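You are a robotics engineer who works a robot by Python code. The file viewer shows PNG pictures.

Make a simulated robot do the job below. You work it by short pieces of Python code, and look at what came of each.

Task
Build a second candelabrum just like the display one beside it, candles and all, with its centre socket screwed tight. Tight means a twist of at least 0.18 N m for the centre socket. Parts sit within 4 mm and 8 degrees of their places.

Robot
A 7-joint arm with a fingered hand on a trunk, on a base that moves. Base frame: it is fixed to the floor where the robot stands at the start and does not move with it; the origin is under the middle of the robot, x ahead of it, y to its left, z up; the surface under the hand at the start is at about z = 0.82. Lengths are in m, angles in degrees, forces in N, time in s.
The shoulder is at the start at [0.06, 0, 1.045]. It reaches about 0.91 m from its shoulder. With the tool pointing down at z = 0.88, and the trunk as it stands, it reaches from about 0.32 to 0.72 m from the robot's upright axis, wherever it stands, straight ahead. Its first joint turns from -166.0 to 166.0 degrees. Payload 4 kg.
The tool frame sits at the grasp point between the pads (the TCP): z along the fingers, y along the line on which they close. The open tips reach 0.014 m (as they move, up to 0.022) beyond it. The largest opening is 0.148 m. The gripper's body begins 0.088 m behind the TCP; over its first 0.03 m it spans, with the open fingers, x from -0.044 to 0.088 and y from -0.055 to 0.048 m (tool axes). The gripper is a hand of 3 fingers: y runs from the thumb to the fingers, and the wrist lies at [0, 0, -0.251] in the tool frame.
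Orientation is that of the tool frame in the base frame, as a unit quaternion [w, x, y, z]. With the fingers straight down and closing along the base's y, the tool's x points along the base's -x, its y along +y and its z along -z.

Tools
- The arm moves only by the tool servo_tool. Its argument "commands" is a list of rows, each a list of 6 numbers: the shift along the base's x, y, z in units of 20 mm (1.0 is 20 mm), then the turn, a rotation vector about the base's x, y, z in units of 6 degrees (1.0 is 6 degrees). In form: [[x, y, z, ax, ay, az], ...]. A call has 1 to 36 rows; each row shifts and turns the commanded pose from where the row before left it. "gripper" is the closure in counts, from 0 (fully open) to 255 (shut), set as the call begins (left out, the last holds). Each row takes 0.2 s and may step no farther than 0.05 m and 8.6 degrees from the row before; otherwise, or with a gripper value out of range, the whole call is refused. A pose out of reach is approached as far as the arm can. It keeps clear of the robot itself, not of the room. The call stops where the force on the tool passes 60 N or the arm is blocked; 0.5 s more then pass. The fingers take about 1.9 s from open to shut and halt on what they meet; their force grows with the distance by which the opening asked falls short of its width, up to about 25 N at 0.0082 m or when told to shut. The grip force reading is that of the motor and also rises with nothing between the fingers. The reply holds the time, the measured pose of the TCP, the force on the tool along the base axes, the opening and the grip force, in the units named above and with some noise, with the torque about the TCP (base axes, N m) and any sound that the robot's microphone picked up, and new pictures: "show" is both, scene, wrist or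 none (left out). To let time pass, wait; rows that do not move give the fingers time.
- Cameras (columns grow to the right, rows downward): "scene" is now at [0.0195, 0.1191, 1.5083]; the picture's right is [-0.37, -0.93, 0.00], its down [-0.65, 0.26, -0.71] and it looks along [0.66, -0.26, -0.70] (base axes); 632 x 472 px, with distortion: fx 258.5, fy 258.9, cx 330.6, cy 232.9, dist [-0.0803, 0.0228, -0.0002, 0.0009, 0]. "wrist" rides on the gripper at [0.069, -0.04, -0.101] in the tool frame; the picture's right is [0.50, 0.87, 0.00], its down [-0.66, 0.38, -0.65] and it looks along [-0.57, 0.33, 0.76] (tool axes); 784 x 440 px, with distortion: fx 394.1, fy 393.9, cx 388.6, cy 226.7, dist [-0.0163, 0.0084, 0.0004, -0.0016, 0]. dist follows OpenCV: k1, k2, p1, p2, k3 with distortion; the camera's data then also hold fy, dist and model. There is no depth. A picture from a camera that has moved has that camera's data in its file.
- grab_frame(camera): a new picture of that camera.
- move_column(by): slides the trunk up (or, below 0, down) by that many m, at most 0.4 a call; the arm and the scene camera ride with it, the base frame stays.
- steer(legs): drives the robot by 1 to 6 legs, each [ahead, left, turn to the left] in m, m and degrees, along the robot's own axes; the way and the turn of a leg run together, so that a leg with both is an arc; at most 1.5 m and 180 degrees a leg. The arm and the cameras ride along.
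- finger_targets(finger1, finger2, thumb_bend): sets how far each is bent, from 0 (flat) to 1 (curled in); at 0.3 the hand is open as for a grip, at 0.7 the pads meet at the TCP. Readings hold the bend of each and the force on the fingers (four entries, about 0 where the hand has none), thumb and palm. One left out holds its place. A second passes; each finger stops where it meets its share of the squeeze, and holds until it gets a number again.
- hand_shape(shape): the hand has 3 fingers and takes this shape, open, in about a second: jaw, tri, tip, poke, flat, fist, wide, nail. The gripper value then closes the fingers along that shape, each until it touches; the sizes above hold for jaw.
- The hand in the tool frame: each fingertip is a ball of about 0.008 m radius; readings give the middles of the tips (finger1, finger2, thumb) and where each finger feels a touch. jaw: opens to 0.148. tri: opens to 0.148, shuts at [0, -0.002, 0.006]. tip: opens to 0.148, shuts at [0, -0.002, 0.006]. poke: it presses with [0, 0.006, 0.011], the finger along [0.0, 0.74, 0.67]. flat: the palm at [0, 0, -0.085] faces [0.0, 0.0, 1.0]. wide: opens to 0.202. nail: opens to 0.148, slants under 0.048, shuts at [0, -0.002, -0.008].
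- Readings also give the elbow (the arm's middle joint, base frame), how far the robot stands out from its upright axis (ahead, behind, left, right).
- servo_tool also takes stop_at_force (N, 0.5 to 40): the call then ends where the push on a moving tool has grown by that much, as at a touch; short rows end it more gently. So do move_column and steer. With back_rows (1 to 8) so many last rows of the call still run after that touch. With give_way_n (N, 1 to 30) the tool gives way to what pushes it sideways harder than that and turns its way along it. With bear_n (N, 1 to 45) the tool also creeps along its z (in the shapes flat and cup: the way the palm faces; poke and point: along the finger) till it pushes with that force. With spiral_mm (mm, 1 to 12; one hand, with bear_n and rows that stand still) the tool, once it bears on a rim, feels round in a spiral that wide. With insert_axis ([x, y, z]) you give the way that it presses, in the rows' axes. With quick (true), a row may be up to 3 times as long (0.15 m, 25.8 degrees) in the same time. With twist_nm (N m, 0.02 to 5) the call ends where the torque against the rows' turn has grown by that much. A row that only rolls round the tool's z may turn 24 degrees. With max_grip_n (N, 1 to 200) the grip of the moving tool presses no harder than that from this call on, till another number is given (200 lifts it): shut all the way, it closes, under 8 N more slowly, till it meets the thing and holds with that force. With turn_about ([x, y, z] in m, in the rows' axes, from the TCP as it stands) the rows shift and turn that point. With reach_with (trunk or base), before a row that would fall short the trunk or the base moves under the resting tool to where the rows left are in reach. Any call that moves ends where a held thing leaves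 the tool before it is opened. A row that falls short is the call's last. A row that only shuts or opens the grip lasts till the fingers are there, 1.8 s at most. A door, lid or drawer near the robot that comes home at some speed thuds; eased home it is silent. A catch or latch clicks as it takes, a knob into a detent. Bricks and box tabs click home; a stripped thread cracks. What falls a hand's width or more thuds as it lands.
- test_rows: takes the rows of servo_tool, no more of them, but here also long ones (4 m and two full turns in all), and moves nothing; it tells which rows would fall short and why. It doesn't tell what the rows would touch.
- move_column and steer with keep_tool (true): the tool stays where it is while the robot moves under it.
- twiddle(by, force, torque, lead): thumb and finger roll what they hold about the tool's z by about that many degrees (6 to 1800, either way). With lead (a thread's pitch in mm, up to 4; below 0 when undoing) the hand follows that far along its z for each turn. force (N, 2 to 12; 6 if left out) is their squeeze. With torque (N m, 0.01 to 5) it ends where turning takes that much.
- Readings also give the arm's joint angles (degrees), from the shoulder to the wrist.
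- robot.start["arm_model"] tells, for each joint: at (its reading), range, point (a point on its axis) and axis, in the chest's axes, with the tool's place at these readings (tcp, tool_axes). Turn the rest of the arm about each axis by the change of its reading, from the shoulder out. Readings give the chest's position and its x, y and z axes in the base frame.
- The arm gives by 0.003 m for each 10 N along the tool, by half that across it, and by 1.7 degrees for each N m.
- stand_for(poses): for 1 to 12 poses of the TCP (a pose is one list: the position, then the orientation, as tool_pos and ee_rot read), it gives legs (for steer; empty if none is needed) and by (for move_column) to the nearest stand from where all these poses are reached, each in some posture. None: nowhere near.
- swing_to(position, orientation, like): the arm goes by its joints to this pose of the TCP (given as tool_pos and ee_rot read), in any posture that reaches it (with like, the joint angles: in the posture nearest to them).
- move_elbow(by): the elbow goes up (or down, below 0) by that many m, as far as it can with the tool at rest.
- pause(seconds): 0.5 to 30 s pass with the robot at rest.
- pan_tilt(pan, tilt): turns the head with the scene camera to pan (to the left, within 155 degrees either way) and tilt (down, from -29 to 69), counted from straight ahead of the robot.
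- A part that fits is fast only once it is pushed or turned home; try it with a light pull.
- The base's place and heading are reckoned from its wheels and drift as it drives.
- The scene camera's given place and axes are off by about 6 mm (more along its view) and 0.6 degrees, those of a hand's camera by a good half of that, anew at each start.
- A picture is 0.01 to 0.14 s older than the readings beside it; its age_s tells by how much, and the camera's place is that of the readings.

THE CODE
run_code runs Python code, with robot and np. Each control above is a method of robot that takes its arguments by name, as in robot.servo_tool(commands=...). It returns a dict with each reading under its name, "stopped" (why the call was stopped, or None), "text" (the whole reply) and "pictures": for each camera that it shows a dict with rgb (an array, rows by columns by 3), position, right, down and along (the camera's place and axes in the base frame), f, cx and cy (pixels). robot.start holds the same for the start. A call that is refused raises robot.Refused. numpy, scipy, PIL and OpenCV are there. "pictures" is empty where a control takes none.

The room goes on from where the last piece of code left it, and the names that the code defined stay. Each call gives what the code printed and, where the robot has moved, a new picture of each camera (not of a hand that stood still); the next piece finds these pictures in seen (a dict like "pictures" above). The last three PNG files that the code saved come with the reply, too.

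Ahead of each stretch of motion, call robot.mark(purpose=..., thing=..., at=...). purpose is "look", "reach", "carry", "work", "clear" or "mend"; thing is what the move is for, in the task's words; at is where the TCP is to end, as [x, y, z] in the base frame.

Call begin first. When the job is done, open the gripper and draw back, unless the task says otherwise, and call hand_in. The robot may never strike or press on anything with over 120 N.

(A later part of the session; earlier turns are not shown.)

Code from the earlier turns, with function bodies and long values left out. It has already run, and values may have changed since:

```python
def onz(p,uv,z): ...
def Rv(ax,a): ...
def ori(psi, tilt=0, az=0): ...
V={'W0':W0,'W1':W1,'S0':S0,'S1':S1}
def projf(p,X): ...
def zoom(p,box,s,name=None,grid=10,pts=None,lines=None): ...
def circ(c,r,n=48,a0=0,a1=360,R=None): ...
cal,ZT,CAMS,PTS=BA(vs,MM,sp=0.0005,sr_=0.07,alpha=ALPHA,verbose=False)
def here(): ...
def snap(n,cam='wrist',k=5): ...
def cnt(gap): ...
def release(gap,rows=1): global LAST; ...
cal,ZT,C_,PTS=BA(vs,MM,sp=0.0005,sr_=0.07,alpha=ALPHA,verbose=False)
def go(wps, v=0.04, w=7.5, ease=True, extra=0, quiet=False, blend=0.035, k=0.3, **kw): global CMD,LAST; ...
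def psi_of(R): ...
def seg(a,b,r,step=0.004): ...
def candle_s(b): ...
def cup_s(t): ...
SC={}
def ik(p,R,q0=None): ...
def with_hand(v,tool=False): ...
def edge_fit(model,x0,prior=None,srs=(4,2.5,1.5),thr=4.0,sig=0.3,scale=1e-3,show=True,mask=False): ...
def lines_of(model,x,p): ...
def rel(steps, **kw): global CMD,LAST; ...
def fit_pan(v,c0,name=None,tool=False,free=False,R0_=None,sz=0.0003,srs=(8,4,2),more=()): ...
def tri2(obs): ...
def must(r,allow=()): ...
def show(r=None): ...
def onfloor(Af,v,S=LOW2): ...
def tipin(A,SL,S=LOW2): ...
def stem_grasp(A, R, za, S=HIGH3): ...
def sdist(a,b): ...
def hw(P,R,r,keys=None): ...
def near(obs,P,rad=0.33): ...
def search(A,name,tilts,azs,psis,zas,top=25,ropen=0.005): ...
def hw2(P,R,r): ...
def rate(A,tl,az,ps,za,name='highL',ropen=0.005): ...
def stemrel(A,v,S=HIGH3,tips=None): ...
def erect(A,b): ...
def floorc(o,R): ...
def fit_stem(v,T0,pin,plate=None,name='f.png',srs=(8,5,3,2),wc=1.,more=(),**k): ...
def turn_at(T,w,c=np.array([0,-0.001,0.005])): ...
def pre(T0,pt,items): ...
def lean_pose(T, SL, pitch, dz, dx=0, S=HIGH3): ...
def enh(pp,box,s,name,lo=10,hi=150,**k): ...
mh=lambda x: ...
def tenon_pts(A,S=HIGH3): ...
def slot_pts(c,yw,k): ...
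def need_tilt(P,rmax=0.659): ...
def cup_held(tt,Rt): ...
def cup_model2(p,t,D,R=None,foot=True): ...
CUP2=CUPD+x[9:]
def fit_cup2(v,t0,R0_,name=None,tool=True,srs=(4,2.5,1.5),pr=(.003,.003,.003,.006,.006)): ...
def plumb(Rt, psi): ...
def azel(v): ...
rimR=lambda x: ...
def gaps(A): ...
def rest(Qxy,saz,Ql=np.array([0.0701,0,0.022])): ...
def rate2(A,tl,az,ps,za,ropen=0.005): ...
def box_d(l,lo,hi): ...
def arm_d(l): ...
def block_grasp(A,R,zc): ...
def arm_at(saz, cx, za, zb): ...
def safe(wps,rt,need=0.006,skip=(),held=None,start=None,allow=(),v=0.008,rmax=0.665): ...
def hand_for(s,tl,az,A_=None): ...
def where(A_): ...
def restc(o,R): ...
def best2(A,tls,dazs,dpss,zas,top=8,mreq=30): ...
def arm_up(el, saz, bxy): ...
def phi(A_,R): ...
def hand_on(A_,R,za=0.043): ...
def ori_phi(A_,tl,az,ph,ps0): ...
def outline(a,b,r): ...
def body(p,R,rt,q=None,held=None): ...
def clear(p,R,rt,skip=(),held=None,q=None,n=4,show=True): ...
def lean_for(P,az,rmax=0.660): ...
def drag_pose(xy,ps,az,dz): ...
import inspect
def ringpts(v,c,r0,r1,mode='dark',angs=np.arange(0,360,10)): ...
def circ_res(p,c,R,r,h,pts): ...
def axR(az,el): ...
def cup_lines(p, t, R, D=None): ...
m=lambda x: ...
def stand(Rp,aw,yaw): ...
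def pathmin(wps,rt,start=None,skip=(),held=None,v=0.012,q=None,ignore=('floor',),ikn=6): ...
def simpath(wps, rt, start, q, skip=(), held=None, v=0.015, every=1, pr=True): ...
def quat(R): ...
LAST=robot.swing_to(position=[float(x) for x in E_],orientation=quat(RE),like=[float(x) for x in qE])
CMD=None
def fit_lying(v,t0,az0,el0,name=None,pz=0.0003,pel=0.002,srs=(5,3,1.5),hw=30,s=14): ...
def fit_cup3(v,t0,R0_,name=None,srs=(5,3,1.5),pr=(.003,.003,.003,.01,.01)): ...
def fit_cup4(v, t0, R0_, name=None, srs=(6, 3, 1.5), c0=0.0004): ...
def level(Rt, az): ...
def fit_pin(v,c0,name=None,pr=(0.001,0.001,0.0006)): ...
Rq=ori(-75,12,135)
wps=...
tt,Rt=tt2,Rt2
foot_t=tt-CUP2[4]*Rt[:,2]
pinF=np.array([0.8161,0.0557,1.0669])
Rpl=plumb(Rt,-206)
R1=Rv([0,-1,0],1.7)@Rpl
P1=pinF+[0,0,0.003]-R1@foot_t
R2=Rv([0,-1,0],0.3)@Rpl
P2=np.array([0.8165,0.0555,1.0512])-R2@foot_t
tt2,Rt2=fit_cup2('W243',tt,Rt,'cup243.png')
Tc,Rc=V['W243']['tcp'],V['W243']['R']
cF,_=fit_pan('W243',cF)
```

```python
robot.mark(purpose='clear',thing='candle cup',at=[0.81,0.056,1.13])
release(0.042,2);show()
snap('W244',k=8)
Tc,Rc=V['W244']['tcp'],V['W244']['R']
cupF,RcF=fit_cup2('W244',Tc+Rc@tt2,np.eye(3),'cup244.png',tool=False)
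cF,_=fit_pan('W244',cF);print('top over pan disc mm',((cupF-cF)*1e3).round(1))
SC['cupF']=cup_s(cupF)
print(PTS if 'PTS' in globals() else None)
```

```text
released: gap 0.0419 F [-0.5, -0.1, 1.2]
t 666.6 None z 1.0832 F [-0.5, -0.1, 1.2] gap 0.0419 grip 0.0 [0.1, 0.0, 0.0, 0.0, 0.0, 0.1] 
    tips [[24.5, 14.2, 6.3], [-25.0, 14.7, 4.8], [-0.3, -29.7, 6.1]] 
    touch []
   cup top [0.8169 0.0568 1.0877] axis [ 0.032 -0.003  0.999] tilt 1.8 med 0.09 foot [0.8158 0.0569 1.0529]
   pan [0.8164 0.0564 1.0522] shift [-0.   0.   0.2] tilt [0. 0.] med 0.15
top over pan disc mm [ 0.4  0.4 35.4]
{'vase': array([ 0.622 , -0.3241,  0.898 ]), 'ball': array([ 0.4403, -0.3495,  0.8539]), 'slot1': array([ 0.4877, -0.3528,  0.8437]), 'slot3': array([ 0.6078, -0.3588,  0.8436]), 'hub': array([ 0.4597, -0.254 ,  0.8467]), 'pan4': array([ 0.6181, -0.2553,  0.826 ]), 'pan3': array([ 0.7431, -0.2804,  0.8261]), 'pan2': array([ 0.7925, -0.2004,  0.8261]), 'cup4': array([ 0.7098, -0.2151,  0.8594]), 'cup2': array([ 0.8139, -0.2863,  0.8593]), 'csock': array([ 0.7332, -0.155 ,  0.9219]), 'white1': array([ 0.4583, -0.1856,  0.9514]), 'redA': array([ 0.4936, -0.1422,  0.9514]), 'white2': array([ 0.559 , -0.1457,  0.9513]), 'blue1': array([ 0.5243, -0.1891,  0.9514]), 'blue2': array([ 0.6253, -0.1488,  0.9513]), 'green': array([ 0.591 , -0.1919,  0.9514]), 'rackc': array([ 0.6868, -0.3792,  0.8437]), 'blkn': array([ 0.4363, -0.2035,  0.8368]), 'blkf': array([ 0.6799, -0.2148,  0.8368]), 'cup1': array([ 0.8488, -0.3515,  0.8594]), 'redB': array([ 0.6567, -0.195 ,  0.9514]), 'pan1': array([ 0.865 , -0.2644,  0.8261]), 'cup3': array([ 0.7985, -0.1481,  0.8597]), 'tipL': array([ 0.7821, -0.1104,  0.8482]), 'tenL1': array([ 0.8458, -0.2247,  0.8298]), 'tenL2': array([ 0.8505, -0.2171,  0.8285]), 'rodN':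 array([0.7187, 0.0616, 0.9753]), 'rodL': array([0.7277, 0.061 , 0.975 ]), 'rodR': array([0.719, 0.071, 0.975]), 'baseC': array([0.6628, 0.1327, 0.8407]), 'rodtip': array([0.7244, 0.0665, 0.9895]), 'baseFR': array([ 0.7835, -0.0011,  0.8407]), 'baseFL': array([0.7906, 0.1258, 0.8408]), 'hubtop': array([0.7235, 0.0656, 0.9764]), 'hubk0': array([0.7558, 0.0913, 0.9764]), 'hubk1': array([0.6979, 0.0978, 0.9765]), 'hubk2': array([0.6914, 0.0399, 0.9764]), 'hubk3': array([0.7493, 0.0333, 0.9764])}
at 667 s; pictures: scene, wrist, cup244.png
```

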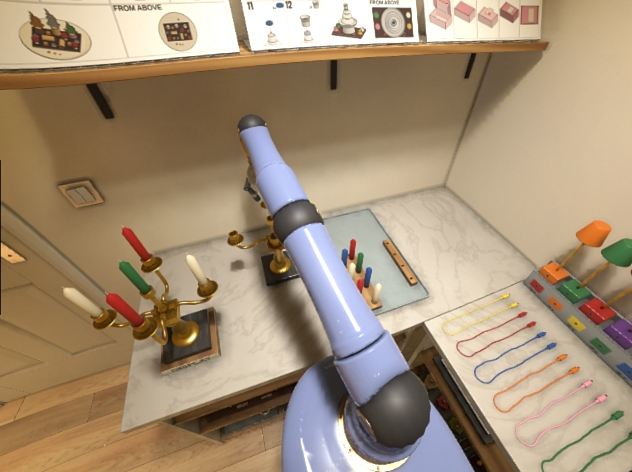

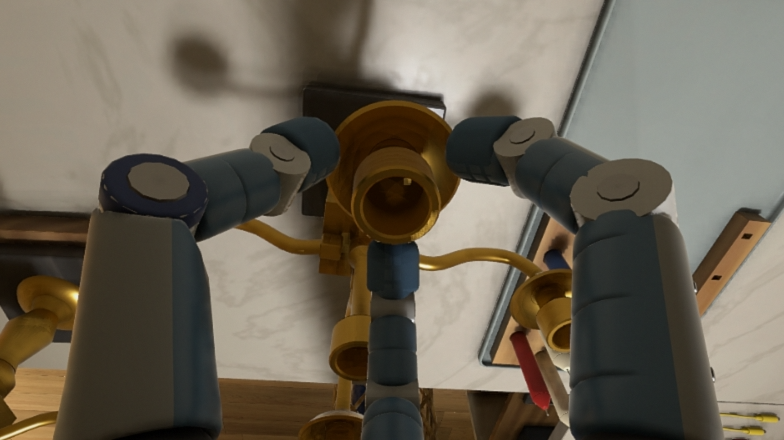

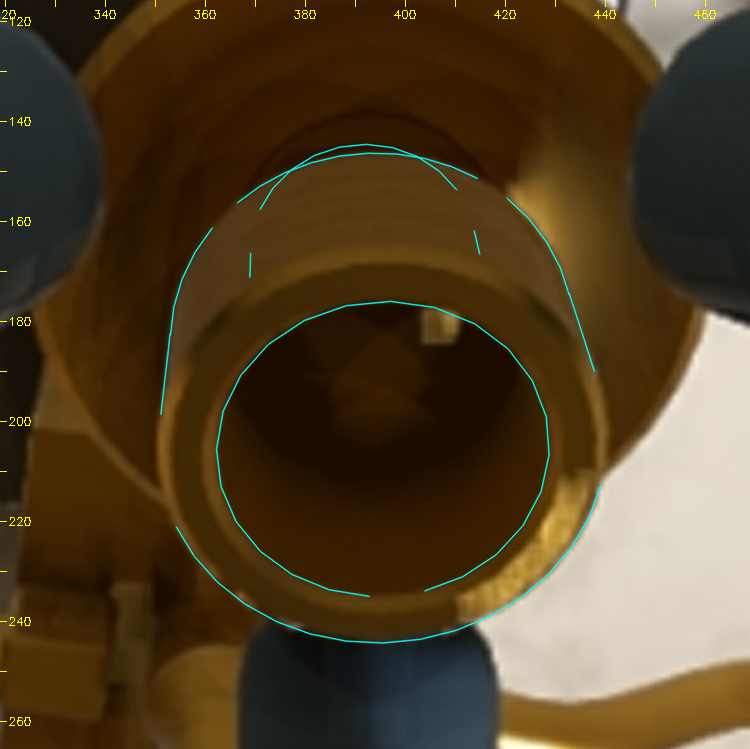

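```python
CB={k:np.r_[PTS[k][:2],0.827] for k in ('white1','white2','redA','redB','green','blue1','blue2')}
for k in CB: SC[k]=candle_s(CB[k])
def candle_held(b_t,a_t): return np.r_[seg(b_t+0.01*a_t,b_t+0.103*a_t,0.0102),seg(b_t+0.11*a_t,b_t+0.124*a_t,0.003)]
def pick_clear(name,R,g,rt=0.026):
    P=CB[name]+[0,0,g]-R@[0,0,0.004];m=(9,)
    for s in (0,0.02,0.04,0.07):
        Q=P+np.array([0,0,s])*0.5-0.5*s*R[:,2]
        c=[c for c in clear(Q,R,rt,skip=(name,),show=False)][0]
        if c[0]<m[0]: m=c
    return m,P
for name in ('redA','redB'):
    for g in (0.055,0.07):
        out=[]
        for laz in range(-180,180,20):
            for rel_ in (30,90,150,270,330):
                psi=laz-rel_;m,P=pick_clear(name,ori(psi,17,laz),g);out.append((round(m[0]*1e3),laz,rel_,psi,m[1],m[2]))
        out.sort(reverse=True);print(name,g,[o for o in out if abs(o[1])<=100][:8],'\n   any',out[:4])
for g in (0.05,0.06,0.07,0.08):
    print(g,need_tilt(cupF+[0,0,0.004+g+0.004],0.661),need_tilt(cupF+[0,0,-0.016+g+0.004],0.661))
```

```text
redA 0.055 [(9, -100, 270, -370, 'th', 'white1'), (8, -20, 330, -350, 'th', 'white1'), (8, -20, 90, -110, 'f2', 'white1'), (8, -100, 150, -250, 'f1', 'white1'), (8, -100, 30, -130, 'f2', 'white1'), (7, -80, 270, -350, 'th', 'blue1'), (5, 40, 270, -230, 'palm', 'white1'), (5, -80, 150, -230, 'f1', 'blue1')] 
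   any [(9, -100, 270, -370, 'th', 'white1'), (8, -20, 330, -350, 'th', 'white1'), (8, -20, 90, -110, 'f2', 'white1'), (8, -100, 150, -250, 'f1', 'white1')]
redA 0.07 [(12, -20, 330, -350, 'th', 'white1'), (11, -100, 270, -370, 'th', 'white1'), (9, -80, 270, -350, 'th', 'blue1'), (8, 40, 30, 10, 'th', 'blue1'), (8, -20, 90, -110, 'f2', 'blue1'), (8, -100, 150, -250, 'f1', 'white1'), (8, -100, 30, -130, 'f2', 'white1'), (7, -40, 270, -310, 'th', 'blue1')] 
   any [(12, -20, 330, -350, 'th', 'white1'), (11, -100, 270, -370, 'th', 'white1'), (9, -80, 270, -350, 'th', 'blue1'), (8, 40, 30, 10, 'th', 'blue1')]
redB 0.055 [(14, 80, 150, -70, 'th', 'green'), (11, 80, 270, -190, 'f2', 'green'), (11, 80, 30, 50, 'f1', 'green'), (7, 100, 270, -170, 'th', 'blue2'), (6, 100, 150, -50, 'f1', 'blue2'), (6, 100, 30, 70, 'f2', 'blue2'), (3, 80, 330, -250, 'f2', 'blue2'), (3, 80, 90, -10, 'f1', 'blue2')] 
   any [(15, 140, 330, -190, 'f2', 'green'), (15, 140, 90, 50, 'f1', 'green'), (15, -160, 270, -430, 'th', 'green'), (14, 80, 150, -70, 'th', 'green')]
redB 0.07 [(14, 80, 150, -70, 'th', 'green'), (11, 80, 270, -190, 'f2', 'green'), (11, 80, 30, 50, 'f1', 'green'), (9, 100, 270, -170, 'th', 'blue2'), (6, 100, 150, -50, 'f1', 'blue2'), (6, 100, 30, 70, 'f2', 'blue2'), (4, -80, 270, -350, 'f1', 'blue2'), (4, -80, 150, -230, 'f2', 'blue2')] 
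   any [(18, -160, 270, -430, 'th', 'green'), (15, 160, 270, -110, 'th', 'blue2'), (15, 140, 330, -190, 'f2', 'green'), (15, 140, 90, 50, 'f1', 'green')]
0.05 (np.float64(13.5), np.float64(4.848886538072866)) (np.float64(11.75), np.float64(4.848886538072866))
0.06 (np.float64(14.25), np.float64(4.848886538072866)) (np.float64(12.5), np.float64(4.848886538072866))
0.07 (np.float64(15.25), np.float64(4.848886538072866)) (np.float64(13.5), np.float64(4.848886538072866))
0.08 (np.float64(16.25), np.float64(4.848886538072866)) (np.float64(14.25), np.float64(4.848886538072866))
at 667 s; pictures: none, as the robot has not moved
```

```python
best=max((pick_clear('redB',ori(psi,18,laz),0.056)[0][0],psi,laz) for psi in (-76,-73,-70,-67,-64) for laz in (70,80,90,100));print(best)
_,psi,laz=best
Rq=ori(psi,18,laz);Pq=CB['redB']+[0,0,0.056]-Rq@[0,0,0.004];Plook=Pq+[0,0,0.092]
p0,Ra=CMD
W1=(np.array([0.8125,0.057,1.128]),Rv([0,-1,0],5)@Ra)
wps=[W1,(np.array([0.77,0.0,1.16]),ori(-185,12,5)),(np.array([0.68,-0.16,1.10]),ori(-110,15,55)),(Plook,Rq)]
safe.blend=0.012
safe(wps[:1],0.029,need=0.002)
safe.blend=0.035
simpath(wps[1:],0.027,W1,LAST['joint angles'],every=3,v=0.02)
safe(wps[1:],0.027,need=0.010,start=W1)
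safe([(Pq,Rq)],0.026,need=0.008,start=(Plook,Rq),skip=('redB',))
```

```text
(np.float64(0.017883339289158254), -67, 100)
   safe: n 6 reach 0.659 f2tip/cupF 5.9@0 thtip/cupF 6.5@0 f1tip/cupF 6.8@0 th/cupF 9.0@0 f2/cupF 10.0@0 f1/cupF 10.8@0 q6 84 q7 121..122
0 [0.804 0.046 1.134] r 0.645 [-13  50 -24  41  18  78 110] thtip/cupF 34 f2tip/cupF 35
3 [0.781 0.014 1.151] r 0.631 [-11  44 -22  49  17  77  94] thtip/cupF 54 th/cupF 59
6 [ 0.762 -0.014  1.153] r 0.616 [ -7  39 -19  57  16  74  79] wrist/shelf 70 fore/shelf 72
9 [ 0.747 -0.04   1.145] r 0.600 [ -3  36 -16  63  16  71  63] f2tip/cupR 85 thtip/socket 85
12 [ 0.733 -0.066  1.135] r 0.588 [  2  34 -13  68  17  69  47] f2tip/cupR 77 thtip/cupR 81
15 [ 0.719 -0.091  1.126] r 0.580 [  7  33 -11  71  18  68  31] thtip/cupR 71 th/cupR 76
18 [ 0.704 -0.117  1.116] r 0.575 [12 33 -8 73 18 68 16] thtip/cupR 70 th/cupR 75
21 [ 0.69  -0.141  1.106] r 0.573 [17 34 -5 73 18 70  1] f1tip/cupR 79 f1/cupR 82
24 [ 0.679 -0.161  1.087] r 0.574 [ 22  36  -3  73  18  71 -14] f1tip/cupR 79 f1/cupR 79
27 [ 0.672 -0.173  1.057] r 0.577 [ 25  40   0  72  17  72 -27] f1/cupR 74 f1tip/panR 76
30 [ 0.665 -0.183  1.023] r 0.583 [ 28  44   2  70  15  73 -39] f2tip/redB 54 thtip/redB 56
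33 [ 0.659 -0.193  0.99 ] r 0.591 [ 29  49   4  67  12  74 -50] f2tip/redB 26 thtip/redB 27
   min clear 18.4 @34 end q [ 30.  51.   4.  66.  11.  75. -54.]
   safe: n 50 reach 0.647 f2tip/redB 18.4@49 thtip/redB 21.6@49 f2/redB 24.3@49 th/redB 26.9@49 f1tip/redB 28.0@49 f2tip/cupF 29.7@0 q6 77 q7 -55..118
   safe: n 12 reach 0.593 f1/blue2 17.9@9 th/green 18.5@8 f1tip/blue2 21.4@11 thtip/green 24.2@7 f2tip/block 27.5@11 f2/block 30.7@11 q6 74 q7 -58..-55
at 667 s; pictures: none, as the robot has not moved
```

```python
must(go([W1],v=0.012,w=2,ease=False,quiet=True))
robot.mark(purpose='reach',thing='red candle',at=[float(x) for x in Pq])
must(go(wps[1:],v=0.03,w=6.5,gripper=cnt(0.038),max_grip_n=200))
snap('W245');p=CAMS['W245']
def candle_lines(p,b,a,r=0.010,s0=0.012,s1=0.098,n=14,bottom=False):
    e=p['position']-b;e=e-a*(e@a);d=np.linalg.norm(e);e/=d;y=np.cross(a,e);th=np.arccos(min(0.99,r/d));out=[]
    for sg in (-1,1):
        u=np.cos(th)*e+sg*np.sin(th)*y;out.append((p,b+np.linspace(s0,s1,n)[:,None]*a+r*u))
    if bottom:
        t=np.radians(np.linspace(-65,65,12));out.append((p,b+r*(np.cos(t)[:,None]*e+np.sin(t)[:,None]*y)))
    return out
L=[projf(p,l[1]) for k in CB for l in candle_lines(p,CB[k],np.array([0,0,1.]))]
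zoom(p,(200,0,600,330),2.5,'cand245.png',lines=L,pts=np.array([projf(p,(CB[k]+[0,0,0.1244])[None])[0] for k in CB]))
```

```text
t 673.1 stop None F [-0.5, -0.4, -0.7] T [0.01, -0.02, -0.01] gap 0.0378 grip 0.1 ff [0.0, 0.0, 0.0, 0.0] q [30, 50, 4, 65, 11, 75, -53] ch 1.1449
   at [ 0.6565 -0.196   0.9801] err mm [-0.4  0.3  1.3] deg [ 0.22  0.04 -0.13]
at 673 s; pictures: scene, wrist, cand245.png
```

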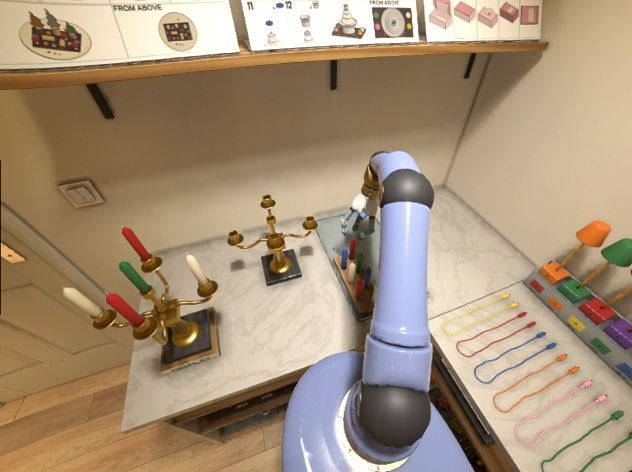

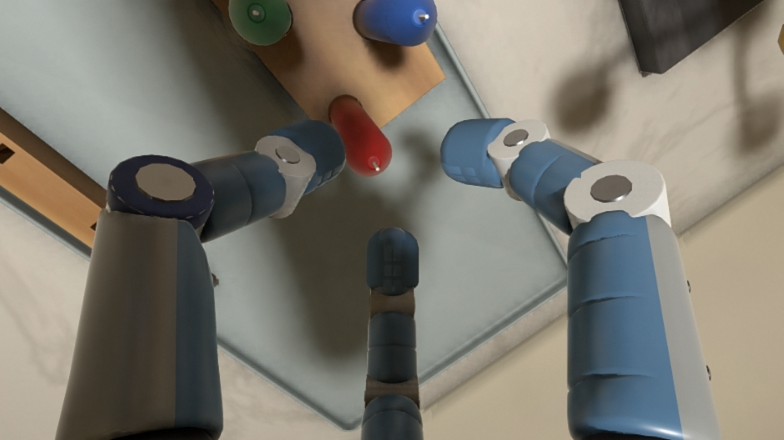

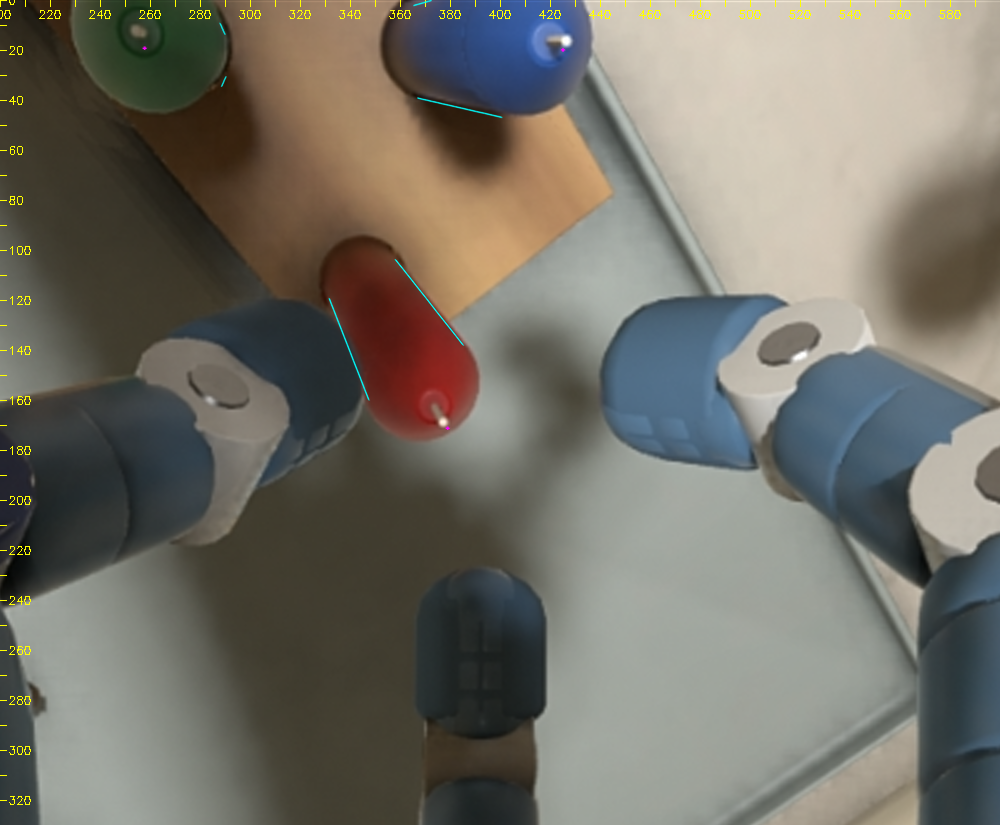

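```python
tipw=onz(p,(377,168.5),0.9514);print(tipw)
CB['redB'][:2]=0.5*(CB['redB'][:2]+tipw[:2]);Pq=CB['redB']+[0,0,0.056]-Rq@[0,0,0.004]
must(go([(Pq+[0,0,0.02],Rq)],v=0.015,w=3,quiet=True))
must(go([(Pq,Rq)],v=0.005,w=3,ease=False,stop_at_force=3))
def fit_candle(v,b0,a0,name=None,tool=True,bottom=True,grip=None,srs=(6,4,2.5,1.5),s0=0.004,s1=0.098,pr=(.004,.004,.002,.1,.1),r=0.010):
    p=with_hand(v,tool);a0=np.array(a0,float);u=np.cross(a0,[1,0,0]);u/=np.linalg.norm(u);w_=np.cross(a0,u);B=np.c_[u,w_,a0]
    def ba(x):
        a=a0+20*(x[3]*u+x[4]*w_);a/=np.linalg.norm(a);return b0+0.055*a0+B@x[:3]-0.055*a,a
    m=lambda x:candle_lines(p,*ba(x),r=r,s0=s0,s1=s1,n=24,bottom=bottom)
    def prior(x):
        o=np.r_[x[:3],20*x[3:]]/np.array(pr)
        if grip is not None:
            b,a=ba(x);d=np.array(grip)-b;o=np.r_[o,(d-a*(d@a))/0.0002]
        return o
    x=edge_fit(m,np.zeros(5),prior=prior,srs=srs,thr=3,sig=0.5,show=False);b,a=ba(x)
    bw,aw=(V[v]['tcp']+V[v]['R']@b,V[v]['R']@a) if tool else (b,a)
    print('   candle bottom',(b*1e3).round(1),'axis',a.round(3),'lean in frame %.1f'%np.degrees(np.arccos(abs(a[2]))),'| world',bw.round(4),azel(aw),'med %.2f'%edge_fit.med,'n',sum(e[1].sum() for e in edge_fit.E),'sd',(edge_fit.sd*1e3).round(2))
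    if name:
        c=projf(p,(b+0.05*a)[None])[0];zoom(p,(c[0]-170,max(0,c[1]-130),c[0]+170,max(0,c[1]-130)+330),2.8,name,lines=lines_of(m,x,p),pts=projf(p,(b+0.1244*a)[None]))
    return b,a
snap('W246');Tc,Rc=V['W246']['tcp'],V['W246']['R']
b_t,a_t=fit_candle('W246',Rc.T@(CB['redB']-Tc),Rc.T@[0,0,1.],'cand246.png',bottom=False,s0=0.012,pr=(.001,.001,.0002,.01,.01))
print('grip pt',((b_t+0.056*a_t)*1e3).round(1))
```

```text
[ 0.6554 -0.1949  0.9514]
t 675.8 stop None F [1.0, 0.0, 0.0] T [0.01, 0.0, -0.05] gap 0.0378 grip 0.1 ff [0.0, 0.0, 0.0, 0.0] q [30, 59, 5, 67, 11, 65, -55] ch 1.1449
   at [ 0.6571 -0.1954  0.8867] err mm [ 0.8  0.8 -0.1] deg [ 0.17  0.08 -0.06]
   candle bottom [-15.9  -7.2  57.2] axis [ 0.3    0.073 -0.951] lean in frame 18.0 | world [ 0.6534 -0.1944  0.827 ] (-27, 90) med 0.16 n 43 sd [0.13 0.1  0.2  0.24 0.17]
grip pt [ 0.9 -3.1  3.9]
at 676 s; pictures: scene, wrist, cand246.png
```

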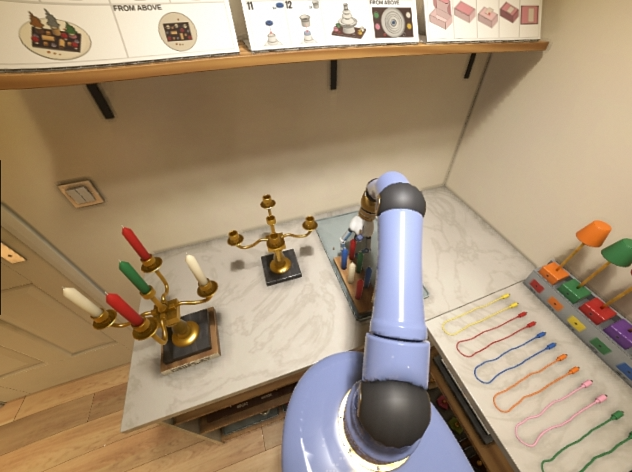

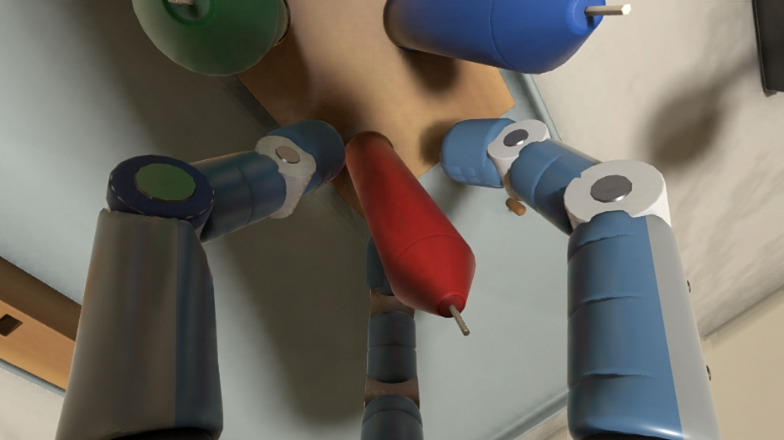

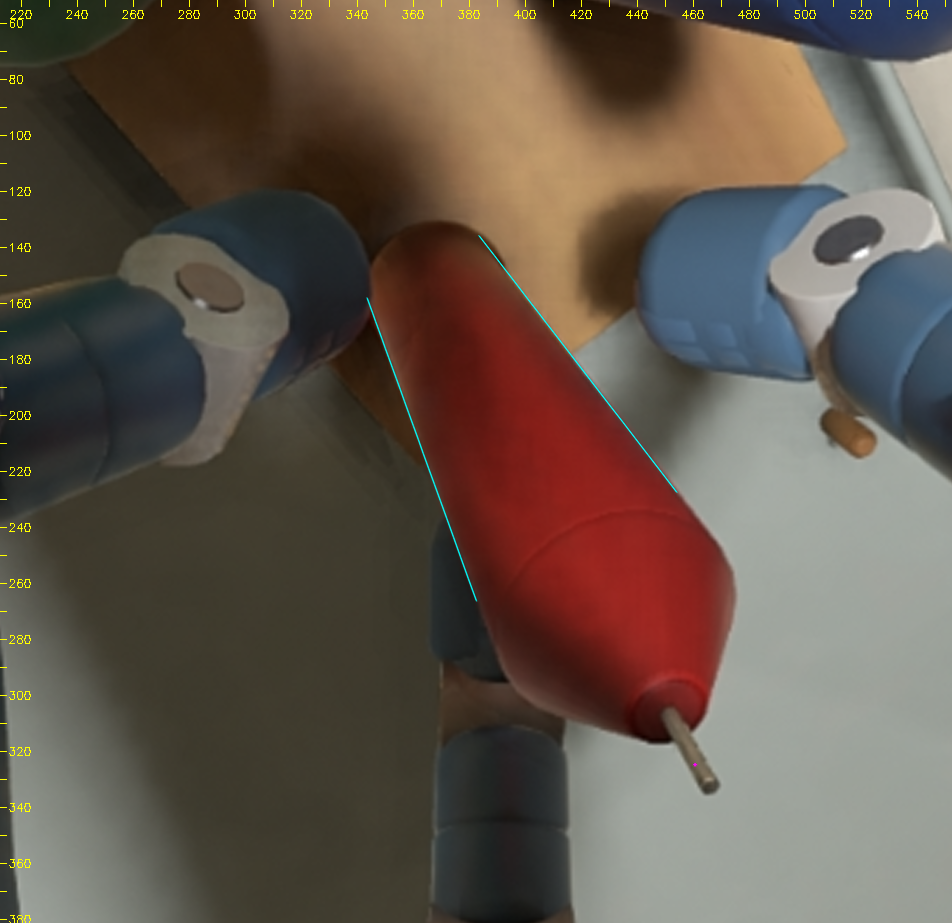

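```python
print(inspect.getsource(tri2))
p=CAMS['W246'];print('wick',onz(p,(466.2,332.8),0.9514))
X=tri2([(CAMS['W245'],(377,168.5)),(p,(466.2,332.8))]);print(X)
for r_ in (0.0100,0.0102,0.0104,0.0106):
    b_,a_=fit_candle('W246',Rc.T@(CB['redB']-Tc),Rc.T@[0,0,1.],bottom=False,s0=0.012,pr=(.003,.003,.0002,.01,.01),r=r_)
```

```text
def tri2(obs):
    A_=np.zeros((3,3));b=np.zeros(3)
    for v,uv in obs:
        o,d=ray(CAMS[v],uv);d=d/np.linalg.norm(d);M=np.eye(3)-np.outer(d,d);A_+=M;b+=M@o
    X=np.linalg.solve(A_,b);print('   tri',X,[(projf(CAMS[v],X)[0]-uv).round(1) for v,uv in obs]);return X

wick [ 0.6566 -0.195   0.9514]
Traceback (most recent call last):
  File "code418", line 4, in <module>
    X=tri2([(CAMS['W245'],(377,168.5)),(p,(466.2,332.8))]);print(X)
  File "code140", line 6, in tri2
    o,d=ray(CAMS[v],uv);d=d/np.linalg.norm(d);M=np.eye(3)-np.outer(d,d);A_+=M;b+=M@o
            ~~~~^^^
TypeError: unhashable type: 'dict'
at 676 s; pictures: none, as the robot has not moved
```

```python
X=tri2([('W245',(377,168.5)),('W246',(466.2,332.8))])
for r_ in (0.0100,0.0102,0.0104,0.0106,0.0108):
    b_,a_=fit_candle('W246',Rc.T@(CB['redB']-Tc),Rc.T@[0,0,1.],bottom=False,s0=0.012,pr=(.003,.003,.0002,.01,.01),r=r_)
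```

```text
tri [ 0.6547 -0.1947  0.9531] [array([ 0.1, -0.1]), array([-0.3,  0.1])]
   candle bottom [-15.8  -7.3  57.2] axis [ 0.299  0.074 -0.951] lean in frame 17.9 | world [ 0.6532 -0.1943  0.827 ] (-25, 90) med 0.16 n 43 sd [0.14 0.1  0.2  0.24 0.17]
   candle bottom [-16.5  -6.2  57. ] axis [ 0.301  0.072 -0.951] lean in frame 18.0 | world [ 0.6545 -0.1946  0.827 ] (-28, 90) med 0.11 n 44 sd [0.13 0.1  0.2  0.23 0.17]
   candle bottom [-17.2  -5.3  56.9] axis [ 0.302  0.072 -0.951] lean in frame 18.1 | world [ 0.6557 -0.1949  0.827 ] (-23, 90) med 0.09 n 45 sd [0.13 0.09 0.2  0.22 0.16]
   candle bottom [-17.9  -4.3  56.7] axis [ 0.303  0.071 -0.95 ] lean in frame 18.1 | world [ 0.6569 -0.1952  0.827 ] (-18, 90) med 0.07 n 44 sd [0.13 0.09 0.2  0.22 0.16]
   candle bottom [-18.5  -3.3  56.6] axis [ 0.303  0.07  -0.95 ] lean in frame 18.1 | world [ 0.658  -0.1954  0.827 ] (-31, 90) med 0.08 n 46 sd [0.12 0.09 0.2  0.21 0.15]
at 676 s; pictures: none, as the robot has not moved
```

```python
RCAN=0.0104
rel([([-0.0012,-0.0002,0],1),([0,0,0],6)],gripper=cnt(0.008),max_grip_n=6);show()
snap('W247');Tc,Rc=V['W247']['tcp'],V['W247']['R']
b_t,a_t=fit_candle('W247',Rc.T@(np.array([0.6554,-0.1948,0.827])-Tc),Rc.T@[0,0,1.],'cand247.png',bottom=False,s0=0.012,pr=(.003,.003,.0002,.1,.1),r=RCAN)
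print('grip pt',((b_t+0.056*a_t)*1e3).round(1))
```

```text
t 677.3 stop None F [-0.3, -0.8, 0.8] T [0.01, 0.01, -0.04] gap 0.0177 grip 6.3 ff [5.0, 5.3, 5.2, 0.0] q [30, 58, 5, 67, 11, 65, -55] ch 1.1449
   >> mean force: [0.0, -0.5, 0.36]
   >> touch: [[0.0094, 0.0048, 0.0043], [-0.0098, 0.0049, 0.0065], [0.0003, -0.0097, 0.0062]]
   at [ 0.6561 -0.1952  0.886 ] moved mm [-1.   0.2 -0.6] asked [-1.2 -0.2  0. ]
t 677.3 None z 0.8863 F [-0.3, -0.8, 0.8] gap 0.0177 grip 6.3 [5.0, 5.3, 0.0, 0.0, 5.2, 0.0] 
    tips [[13.8, 8.1, 5.6], [-15.6, 9.1, 6.3], [-0.2, -16.3, 5.1]] 
    touch [[9.4, 4.8, 4.3], [-9.8, 4.9, 6.5], [0.3, -9.7, 6.2]]
   candle bottom [-15.3  -5.1  56.8] axis [ 0.27   0.087 -0.959] lean in frame 16.5 | world [ 0.6542 -0.193   0.827 ] (-41, 88) med 0.15 n 29 sd [0.27 0.17 0.2  0.53 0.31]
grip pt [-0.1 -0.2  3.1]
at 677 s; pictures: scene, wrist, cand247.png
```

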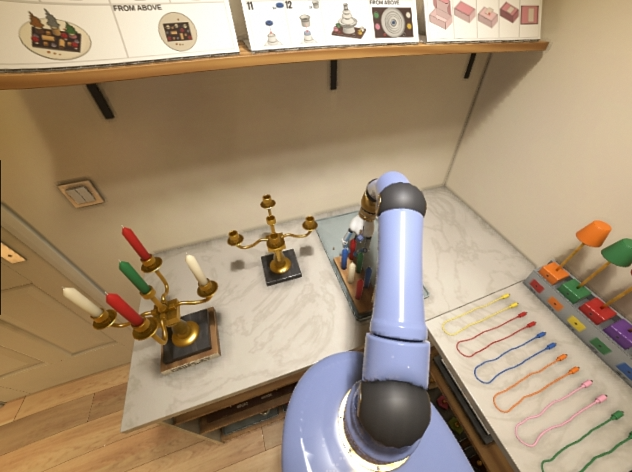

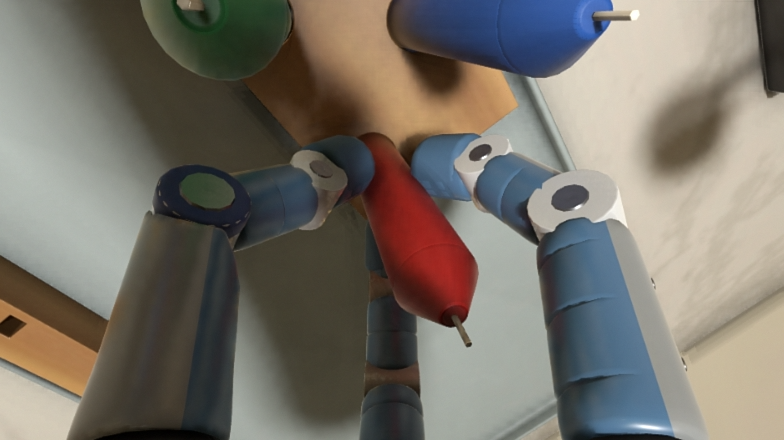

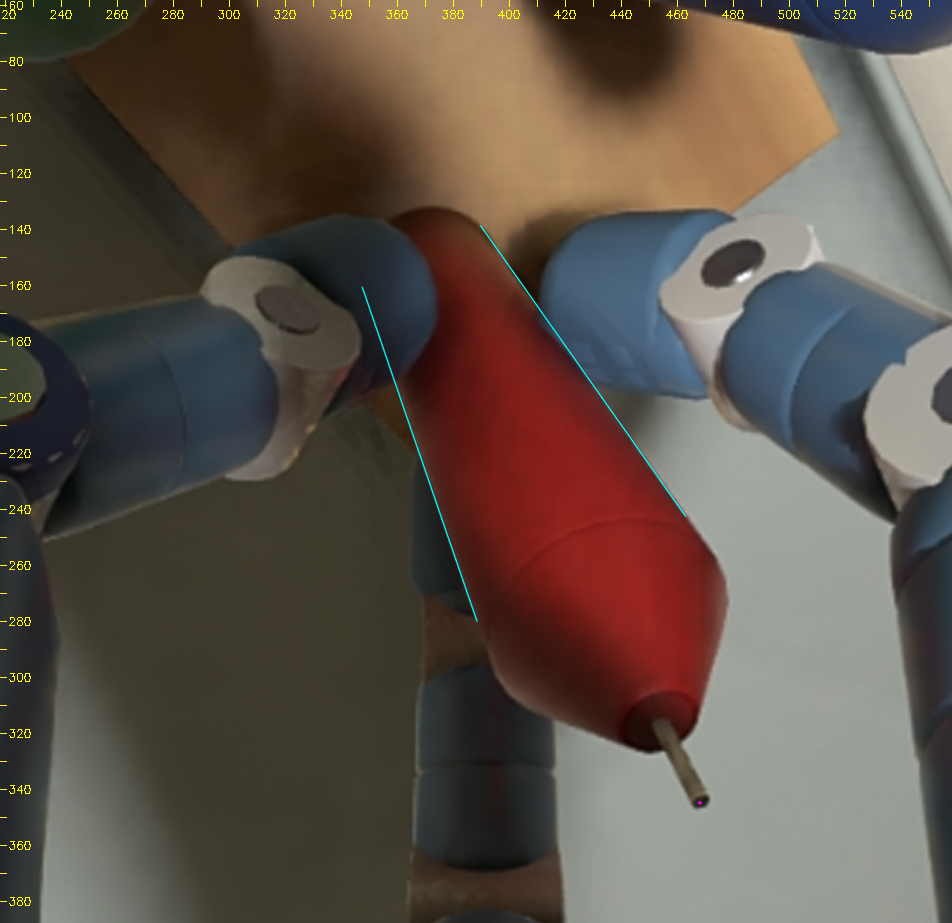

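```python
SC.pop('redB',None)
robot.mark(purpose='carry',thing='red candle',at=[0.817,0.057,1.13])
must(go([(CMD[0]+[0,0,0.016],Rq)],v=0.005,w=3,ease=False,stop_at_force=5,quiet=True));show()
must(go([(CMD[0]+[0,0,0.03],Rq)],v=0.015,w=3,ease=False));show()
snap('W248',k=8)
b_t,a_t=fit_candle('W248',b_t,a_t,'cand248.png',pr=(.003,.003,.002,.1,.1),r=RCAN)
print('grip pt',((b_t+0.056*a_t)*1e3).round(1))
```

```text
t 678.5 None z 0.9025 F [0.4, -0.3, -0.4] gap 0.0177 grip 6.3 [4.9, 5.0, 0.0, 0.1, 5.2, 0.0] 
    tips [[13.8, 8.1, 5.6], [-15.6, 9.1, 6.3], [-0.2, -16.3, 5.1]] 
    touch [[8.7, 5.2, 3.8], [-10.7, 4.4, 7.4], [0.1, -10.3, 6.1]]
t 679.3 stop None F [0.2, -0.2, -0.6] T [0.03, 0.0, 0.0] gap 0.0177 grip 5.6 ff [5.0, 5.1, 5.3, 0.0] q [30, 54, 5, 67, 10, 69, -54] ch 1.1449
   >> touch: [[0.0092, 0.0052, 0.0047], [-0.0097, 0.0045, 0.0072], [0.0002, -0.0101, 0.0061]]
   at [ 0.6542 -0.1967  0.9323] err mm [-1.1 -0.5 -0.4] deg [ 0.16  0.07 -0.18]
t 679.3 None z 0.9326 F [0.2, -0.2, -0.6] gap 0.0177 grip 5.6 [5.0, 5.1, 0.1, 0.0, 5.3, 0.0] 
    tips [[13.8, 8.1, 5.6], [-15.6, 9.1, 6.3], [-0.2, -16.3, 5.1]] 
    touch [[9.2, 5.2, 4.7], [-9.7, 4.5, 7.2], [0.2, -10.1, 6.1]]
   candle bottom [-15.3  -3.6  57.4] axis [ 0.262  0.069 -0.963] lean in frame 15.7 | world [ 0.6536 -0.1938  0.8729] (-69, 87) med 0.08 n 38 sd [0.2  0.11 1.63 0.27 0.18]
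grip pt [-0.6  0.3  3.5]
at 679 s; pictures: scene, wrist, cand248.png
```

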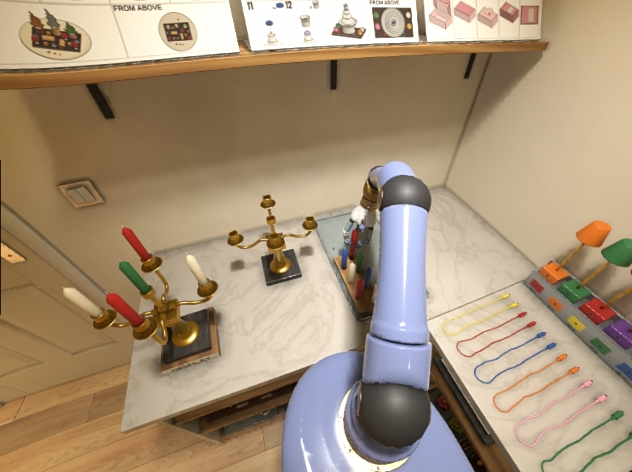

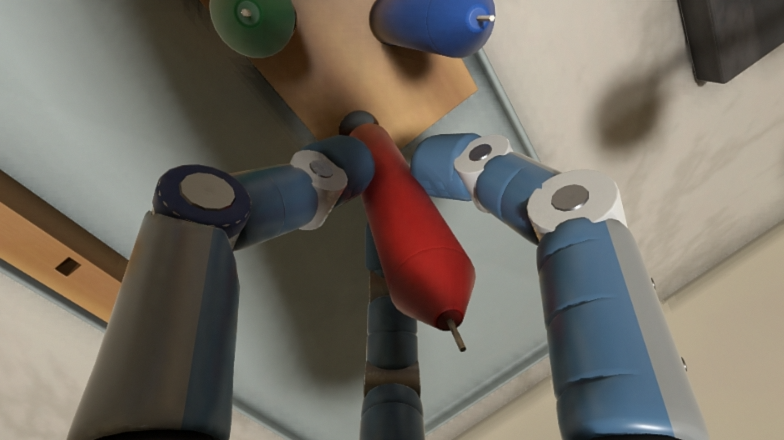

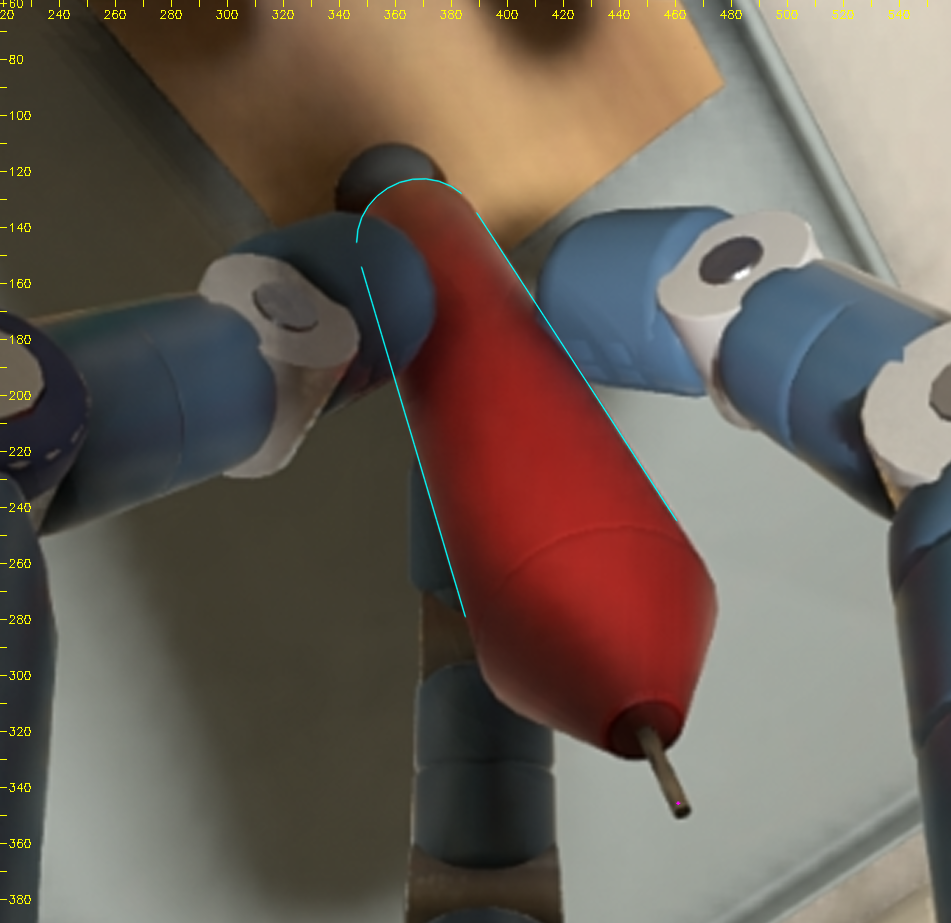

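```python
for r_ in (0.0103,0.0104,0.0105):
    for ax_ in (0.0,0.004):
        b_,a_=fit_candle('W248',b_t-ax_*a_t,a_t,pr=(.003,.003,.02,.1,.1),r=r_,srs=(3,2,1.5,1.5),s0=0.002,s1=0.10)
        d=(0.0057-b_[2])/a_[2];print('      r',r_,'axis at tips',((b_+d*a_)*1e3).round(1),'len below %.1f'%(d*1e3))
p=CAMS['W248'];enh(p,(325,100,405,160),12,'hole248.png',lo=0,hi=160,lines=[projf(p,circ([0.6552,-0.1948,0.8368],0.011)),projf(p,circ([0.6552,-0.1948,0.8245],0.011))])
```

```text
candle bottom [-14.5  -3.9  55.8] axis [ 0.262  0.068 -0.963] lean in frame 15.7 | world [ 0.6531 -0.1937  0.8746] (-70, 87) med 0.06 n 38 sd [0.26 0.17 2.74 0.43 0.28]
      r 0.0103 axis at tips [-0.8 -0.4  5.7] len below 52.1
   candle bottom [-14.1  -4.1  55. ] axis [ 0.26   0.071 -0.963] lean in frame 15.7 | world [ 0.6528 -0.1937  0.8755] (-66, 87) med 0.07 n 39 sd [0.25 0.16 2.55 0.39 0.25]
      r 0.0103 axis at tips [-0.8 -0.5  5.7] len below 51.2
   candle bottom [-15.7  -3.4  58.3] axis [ 0.263  0.066 -0.963] lean in frame 15.7 | world [ 0.6539 -0.1937  0.8719] (-73, 88) med 0.08 n 38 sd [0.28 0.18 2.81 0.43 0.28]
      r 0.0104 axis at tips [-1.3  0.2  5.7] len below 54.6
   candle bottom [-15.8  -3.3  58.7] axis [ 0.264  0.065 -0.962] lean in frame 15.8 | world [ 0.654  -0.1937  0.8715] (-74, 88) med 0.07 n 38 sd [0.28 0.18 2.82 0.43 0.28]
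      r 0.0104 axis at tips [-1.3  0.3  5.7] len below 55.1
   candle bottom [-16.5  -3.   59.9] axis [ 0.264  0.066 -0.962] lean in frame 15.8 | world [ 0.6544 -0.1939  0.8702] (-73, 88) med 0.07 n 36 sd [0.32 0.2  2.98 0.43 0.28]
      r 0.0105 axis at tips [-1.7  0.6  5.7] len below 56.3
   candle bottom [-16.4  -3.1  59.7] axis [ 0.263  0.066 -0.962] lean in frame 15.7 | world [ 0.6544 -0.1938  0.8704] (-72, 88) med 0.08 n 38 sd [0.29 0.19 2.85 0.43 0.28]
      r 0.0105 axis at tips [-1.6  0.6  5.7] len below 56.1
at 679 s; pictures: hole248.png
```

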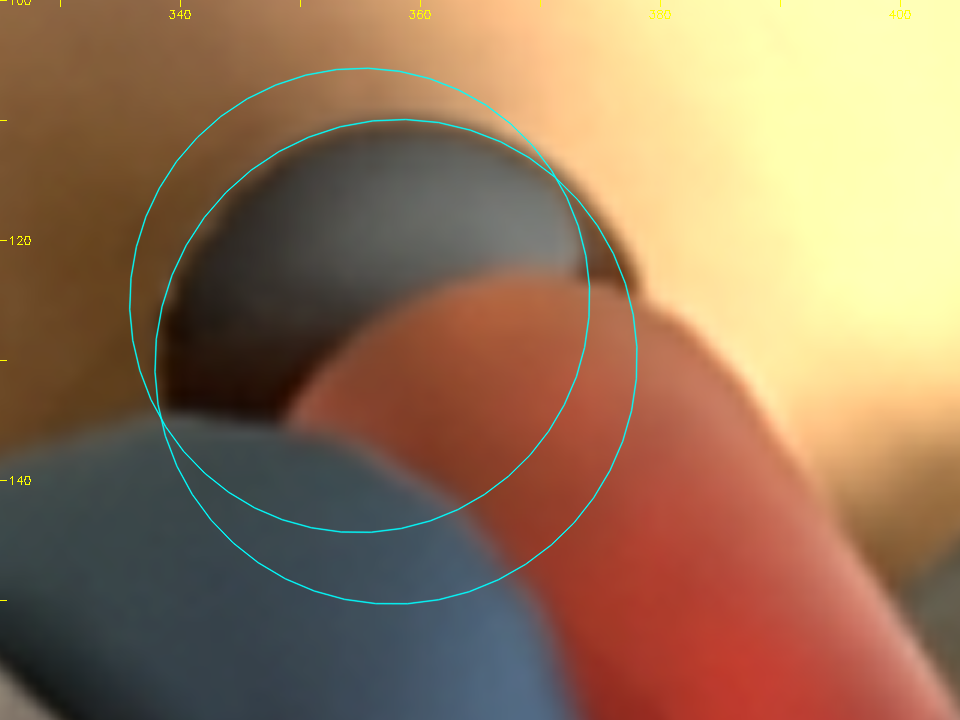

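```python
RCAN=0.0105;b_t=np.array([-0.01645,-0.00305,0.0598]);a_t=np.array([0.263,0.066,-0.9625]);a_t/=np.linalg.norm(a_t)
for k in CB: CB[k][2]=0.8245
def candle_s(b): return np.r_[seg(np.array(b)+[0,0,0.01],np.array(b)+[0,0,0.105],0.0106),seg(np.array(b)+[0,0,0.113],np.array(b)+[0,0,0.127],0.003)]
def candle_held(b_t,a_t): return np.r_[[np.r_[b_t+0.003*a_t,0.009]],seg(b_t+0.01*a_t,b_t+0.105*a_t,0.0106),seg(b_t+0.113*a_t,b_t+0.127*a_t,0.003)]
for k in CB:
    if k!='redB': SC[k]=candle_s(CB[k])
def up_R(a_t,psi): return plumb(np.c_[a_t,a_t,a_t],psi)
RF=up_R(a_t,-161);print(azel(RF[:,2]));PF=cupF+[0,0,0.012]-RF@b_t
wps=[(np.array([0.662,-0.197,1.02]),ori(-75,16,90)),(np.array([0.71,-0.14,1.14]),ori(-110,16,50)),(np.array([0.795,0.01,1.185]),ori(-155,19,8)),(PF,RF)]
hc=candle_held(b_t,a_t)
simpath(wps,0.017,here(),LAST['joint angles'],every=3,v=0.02,held=hc)
safe(wps,0.017,need=0.012,held=hc,allow=('cupF',))
must(go(wps,v=0.028,w=6));show()
snap('W249',k=8)
b2,a2=fit_candle('W249',b_t,a_t,'cand249.png',pr=(.003,.003,.0005,.1,.1),r=RCAN,s0=0.002,s1=0.10)
```

```text
(5, -74)
0 [ 0.656 -0.197  0.952] r 0.588 [ 30  52   5  68  11  70 -53] f1tip/blue2 30 f1/blue2 31
3 [ 0.662 -0.195  1.011] r 0.589 [ 29  47   4  68  12  74 -46] held/blue2 44 held/green 56
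6 [ 0.678 -0.178  1.059] r 0.591 [ 27  42   2  67  15  75 -33] held/blue2 66 f1/cupR 83
9 [ 0.694 -0.159  1.099] r 0.594 [ 23  39   0  66  16  75 -19] held/panR 75 held/cupR 81
12 [ 0.711 -0.136  1.135] r 0.599 [19 36 -2 64 17 75 -4] held/cupR 68 held/panR 76
15 [ 0.732 -0.101  1.152] r 0.601 [13 35 -5 63 17 73 12] held/cupR 57 held/panR 76
18 [ 0.755 -0.061  1.164] r 0.605 [ 6 35 -7 61 16 71 28] held/cupR 64 wrist/shelf 83
21 [ 0.777 -0.022  1.175] r 0.617 [ -1  37 -11  56  14  71  46] wrist/shelf 67 fore/shelf 68
24 [0.802 0.025 1.177] r 0.638 [ -7  43 -14  45  13  75  64] held/cupF 30 wrist/shelf 48
   min clear 9.5 @26 end q [ -9.  53. -15.  30.  13.  82.  73.]
   safe: n 58 reach 0.657 held/cupF 9.5@57 held/highL 24.1@57 f1/blue2 24.9@0 f1tip/blue2 25.6@0 th/green 26.9@0 thtip/green 29.9@0 q6 82 q7 -56..75
t 683.9 stop None F [-0.2, 0.0, -0.4] T [-0.01, 0.0, -0.05] gap 0.0181 grip 6.7 ff [4.3, 4.7, 5.1, 0.0] q [-8, 52, -14, 30, 12, 82, 72] ch 1.1449
   >> touch: [[0.0086, 0.0047, 0.0041], [-0.011, 0.0053, 0.0059], [0.0001, -0.0099, 0.006]]
   at [0.8166 0.0567 1.1615] err mm [-0.  -1.1 -0.3] deg [-0.08  0.    0.17]
t 683.9 None z 1.1618 F [-0.2, 0.0, -0.4] gap 0.0181 grip 6.7 [4.3, 4.7, 0.1, 0.0, 5.1, 0.0] 
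    tips [[13.3, 7.4, 5.9], [-15.2, 7.9, 5.0], [-0.2, -16.3, 5.1]] 
    touch [[8.6, 4.7, 4.1], [-11.0, 5.3, 5.9], [0.1, -9.9, 6.0]]
   candle bottom [-15.6  -2.8  60.1] axis [ 0.243  0.06  -0.968] lean in frame 14.5 | world [0.8177 0.0556 1.0994] (180, 89) med 0.05 n 37 sd [0.12 0.09 0.49 0.13 0.11]
at 684 s; pictures: scene, wrist, cand249.png
```

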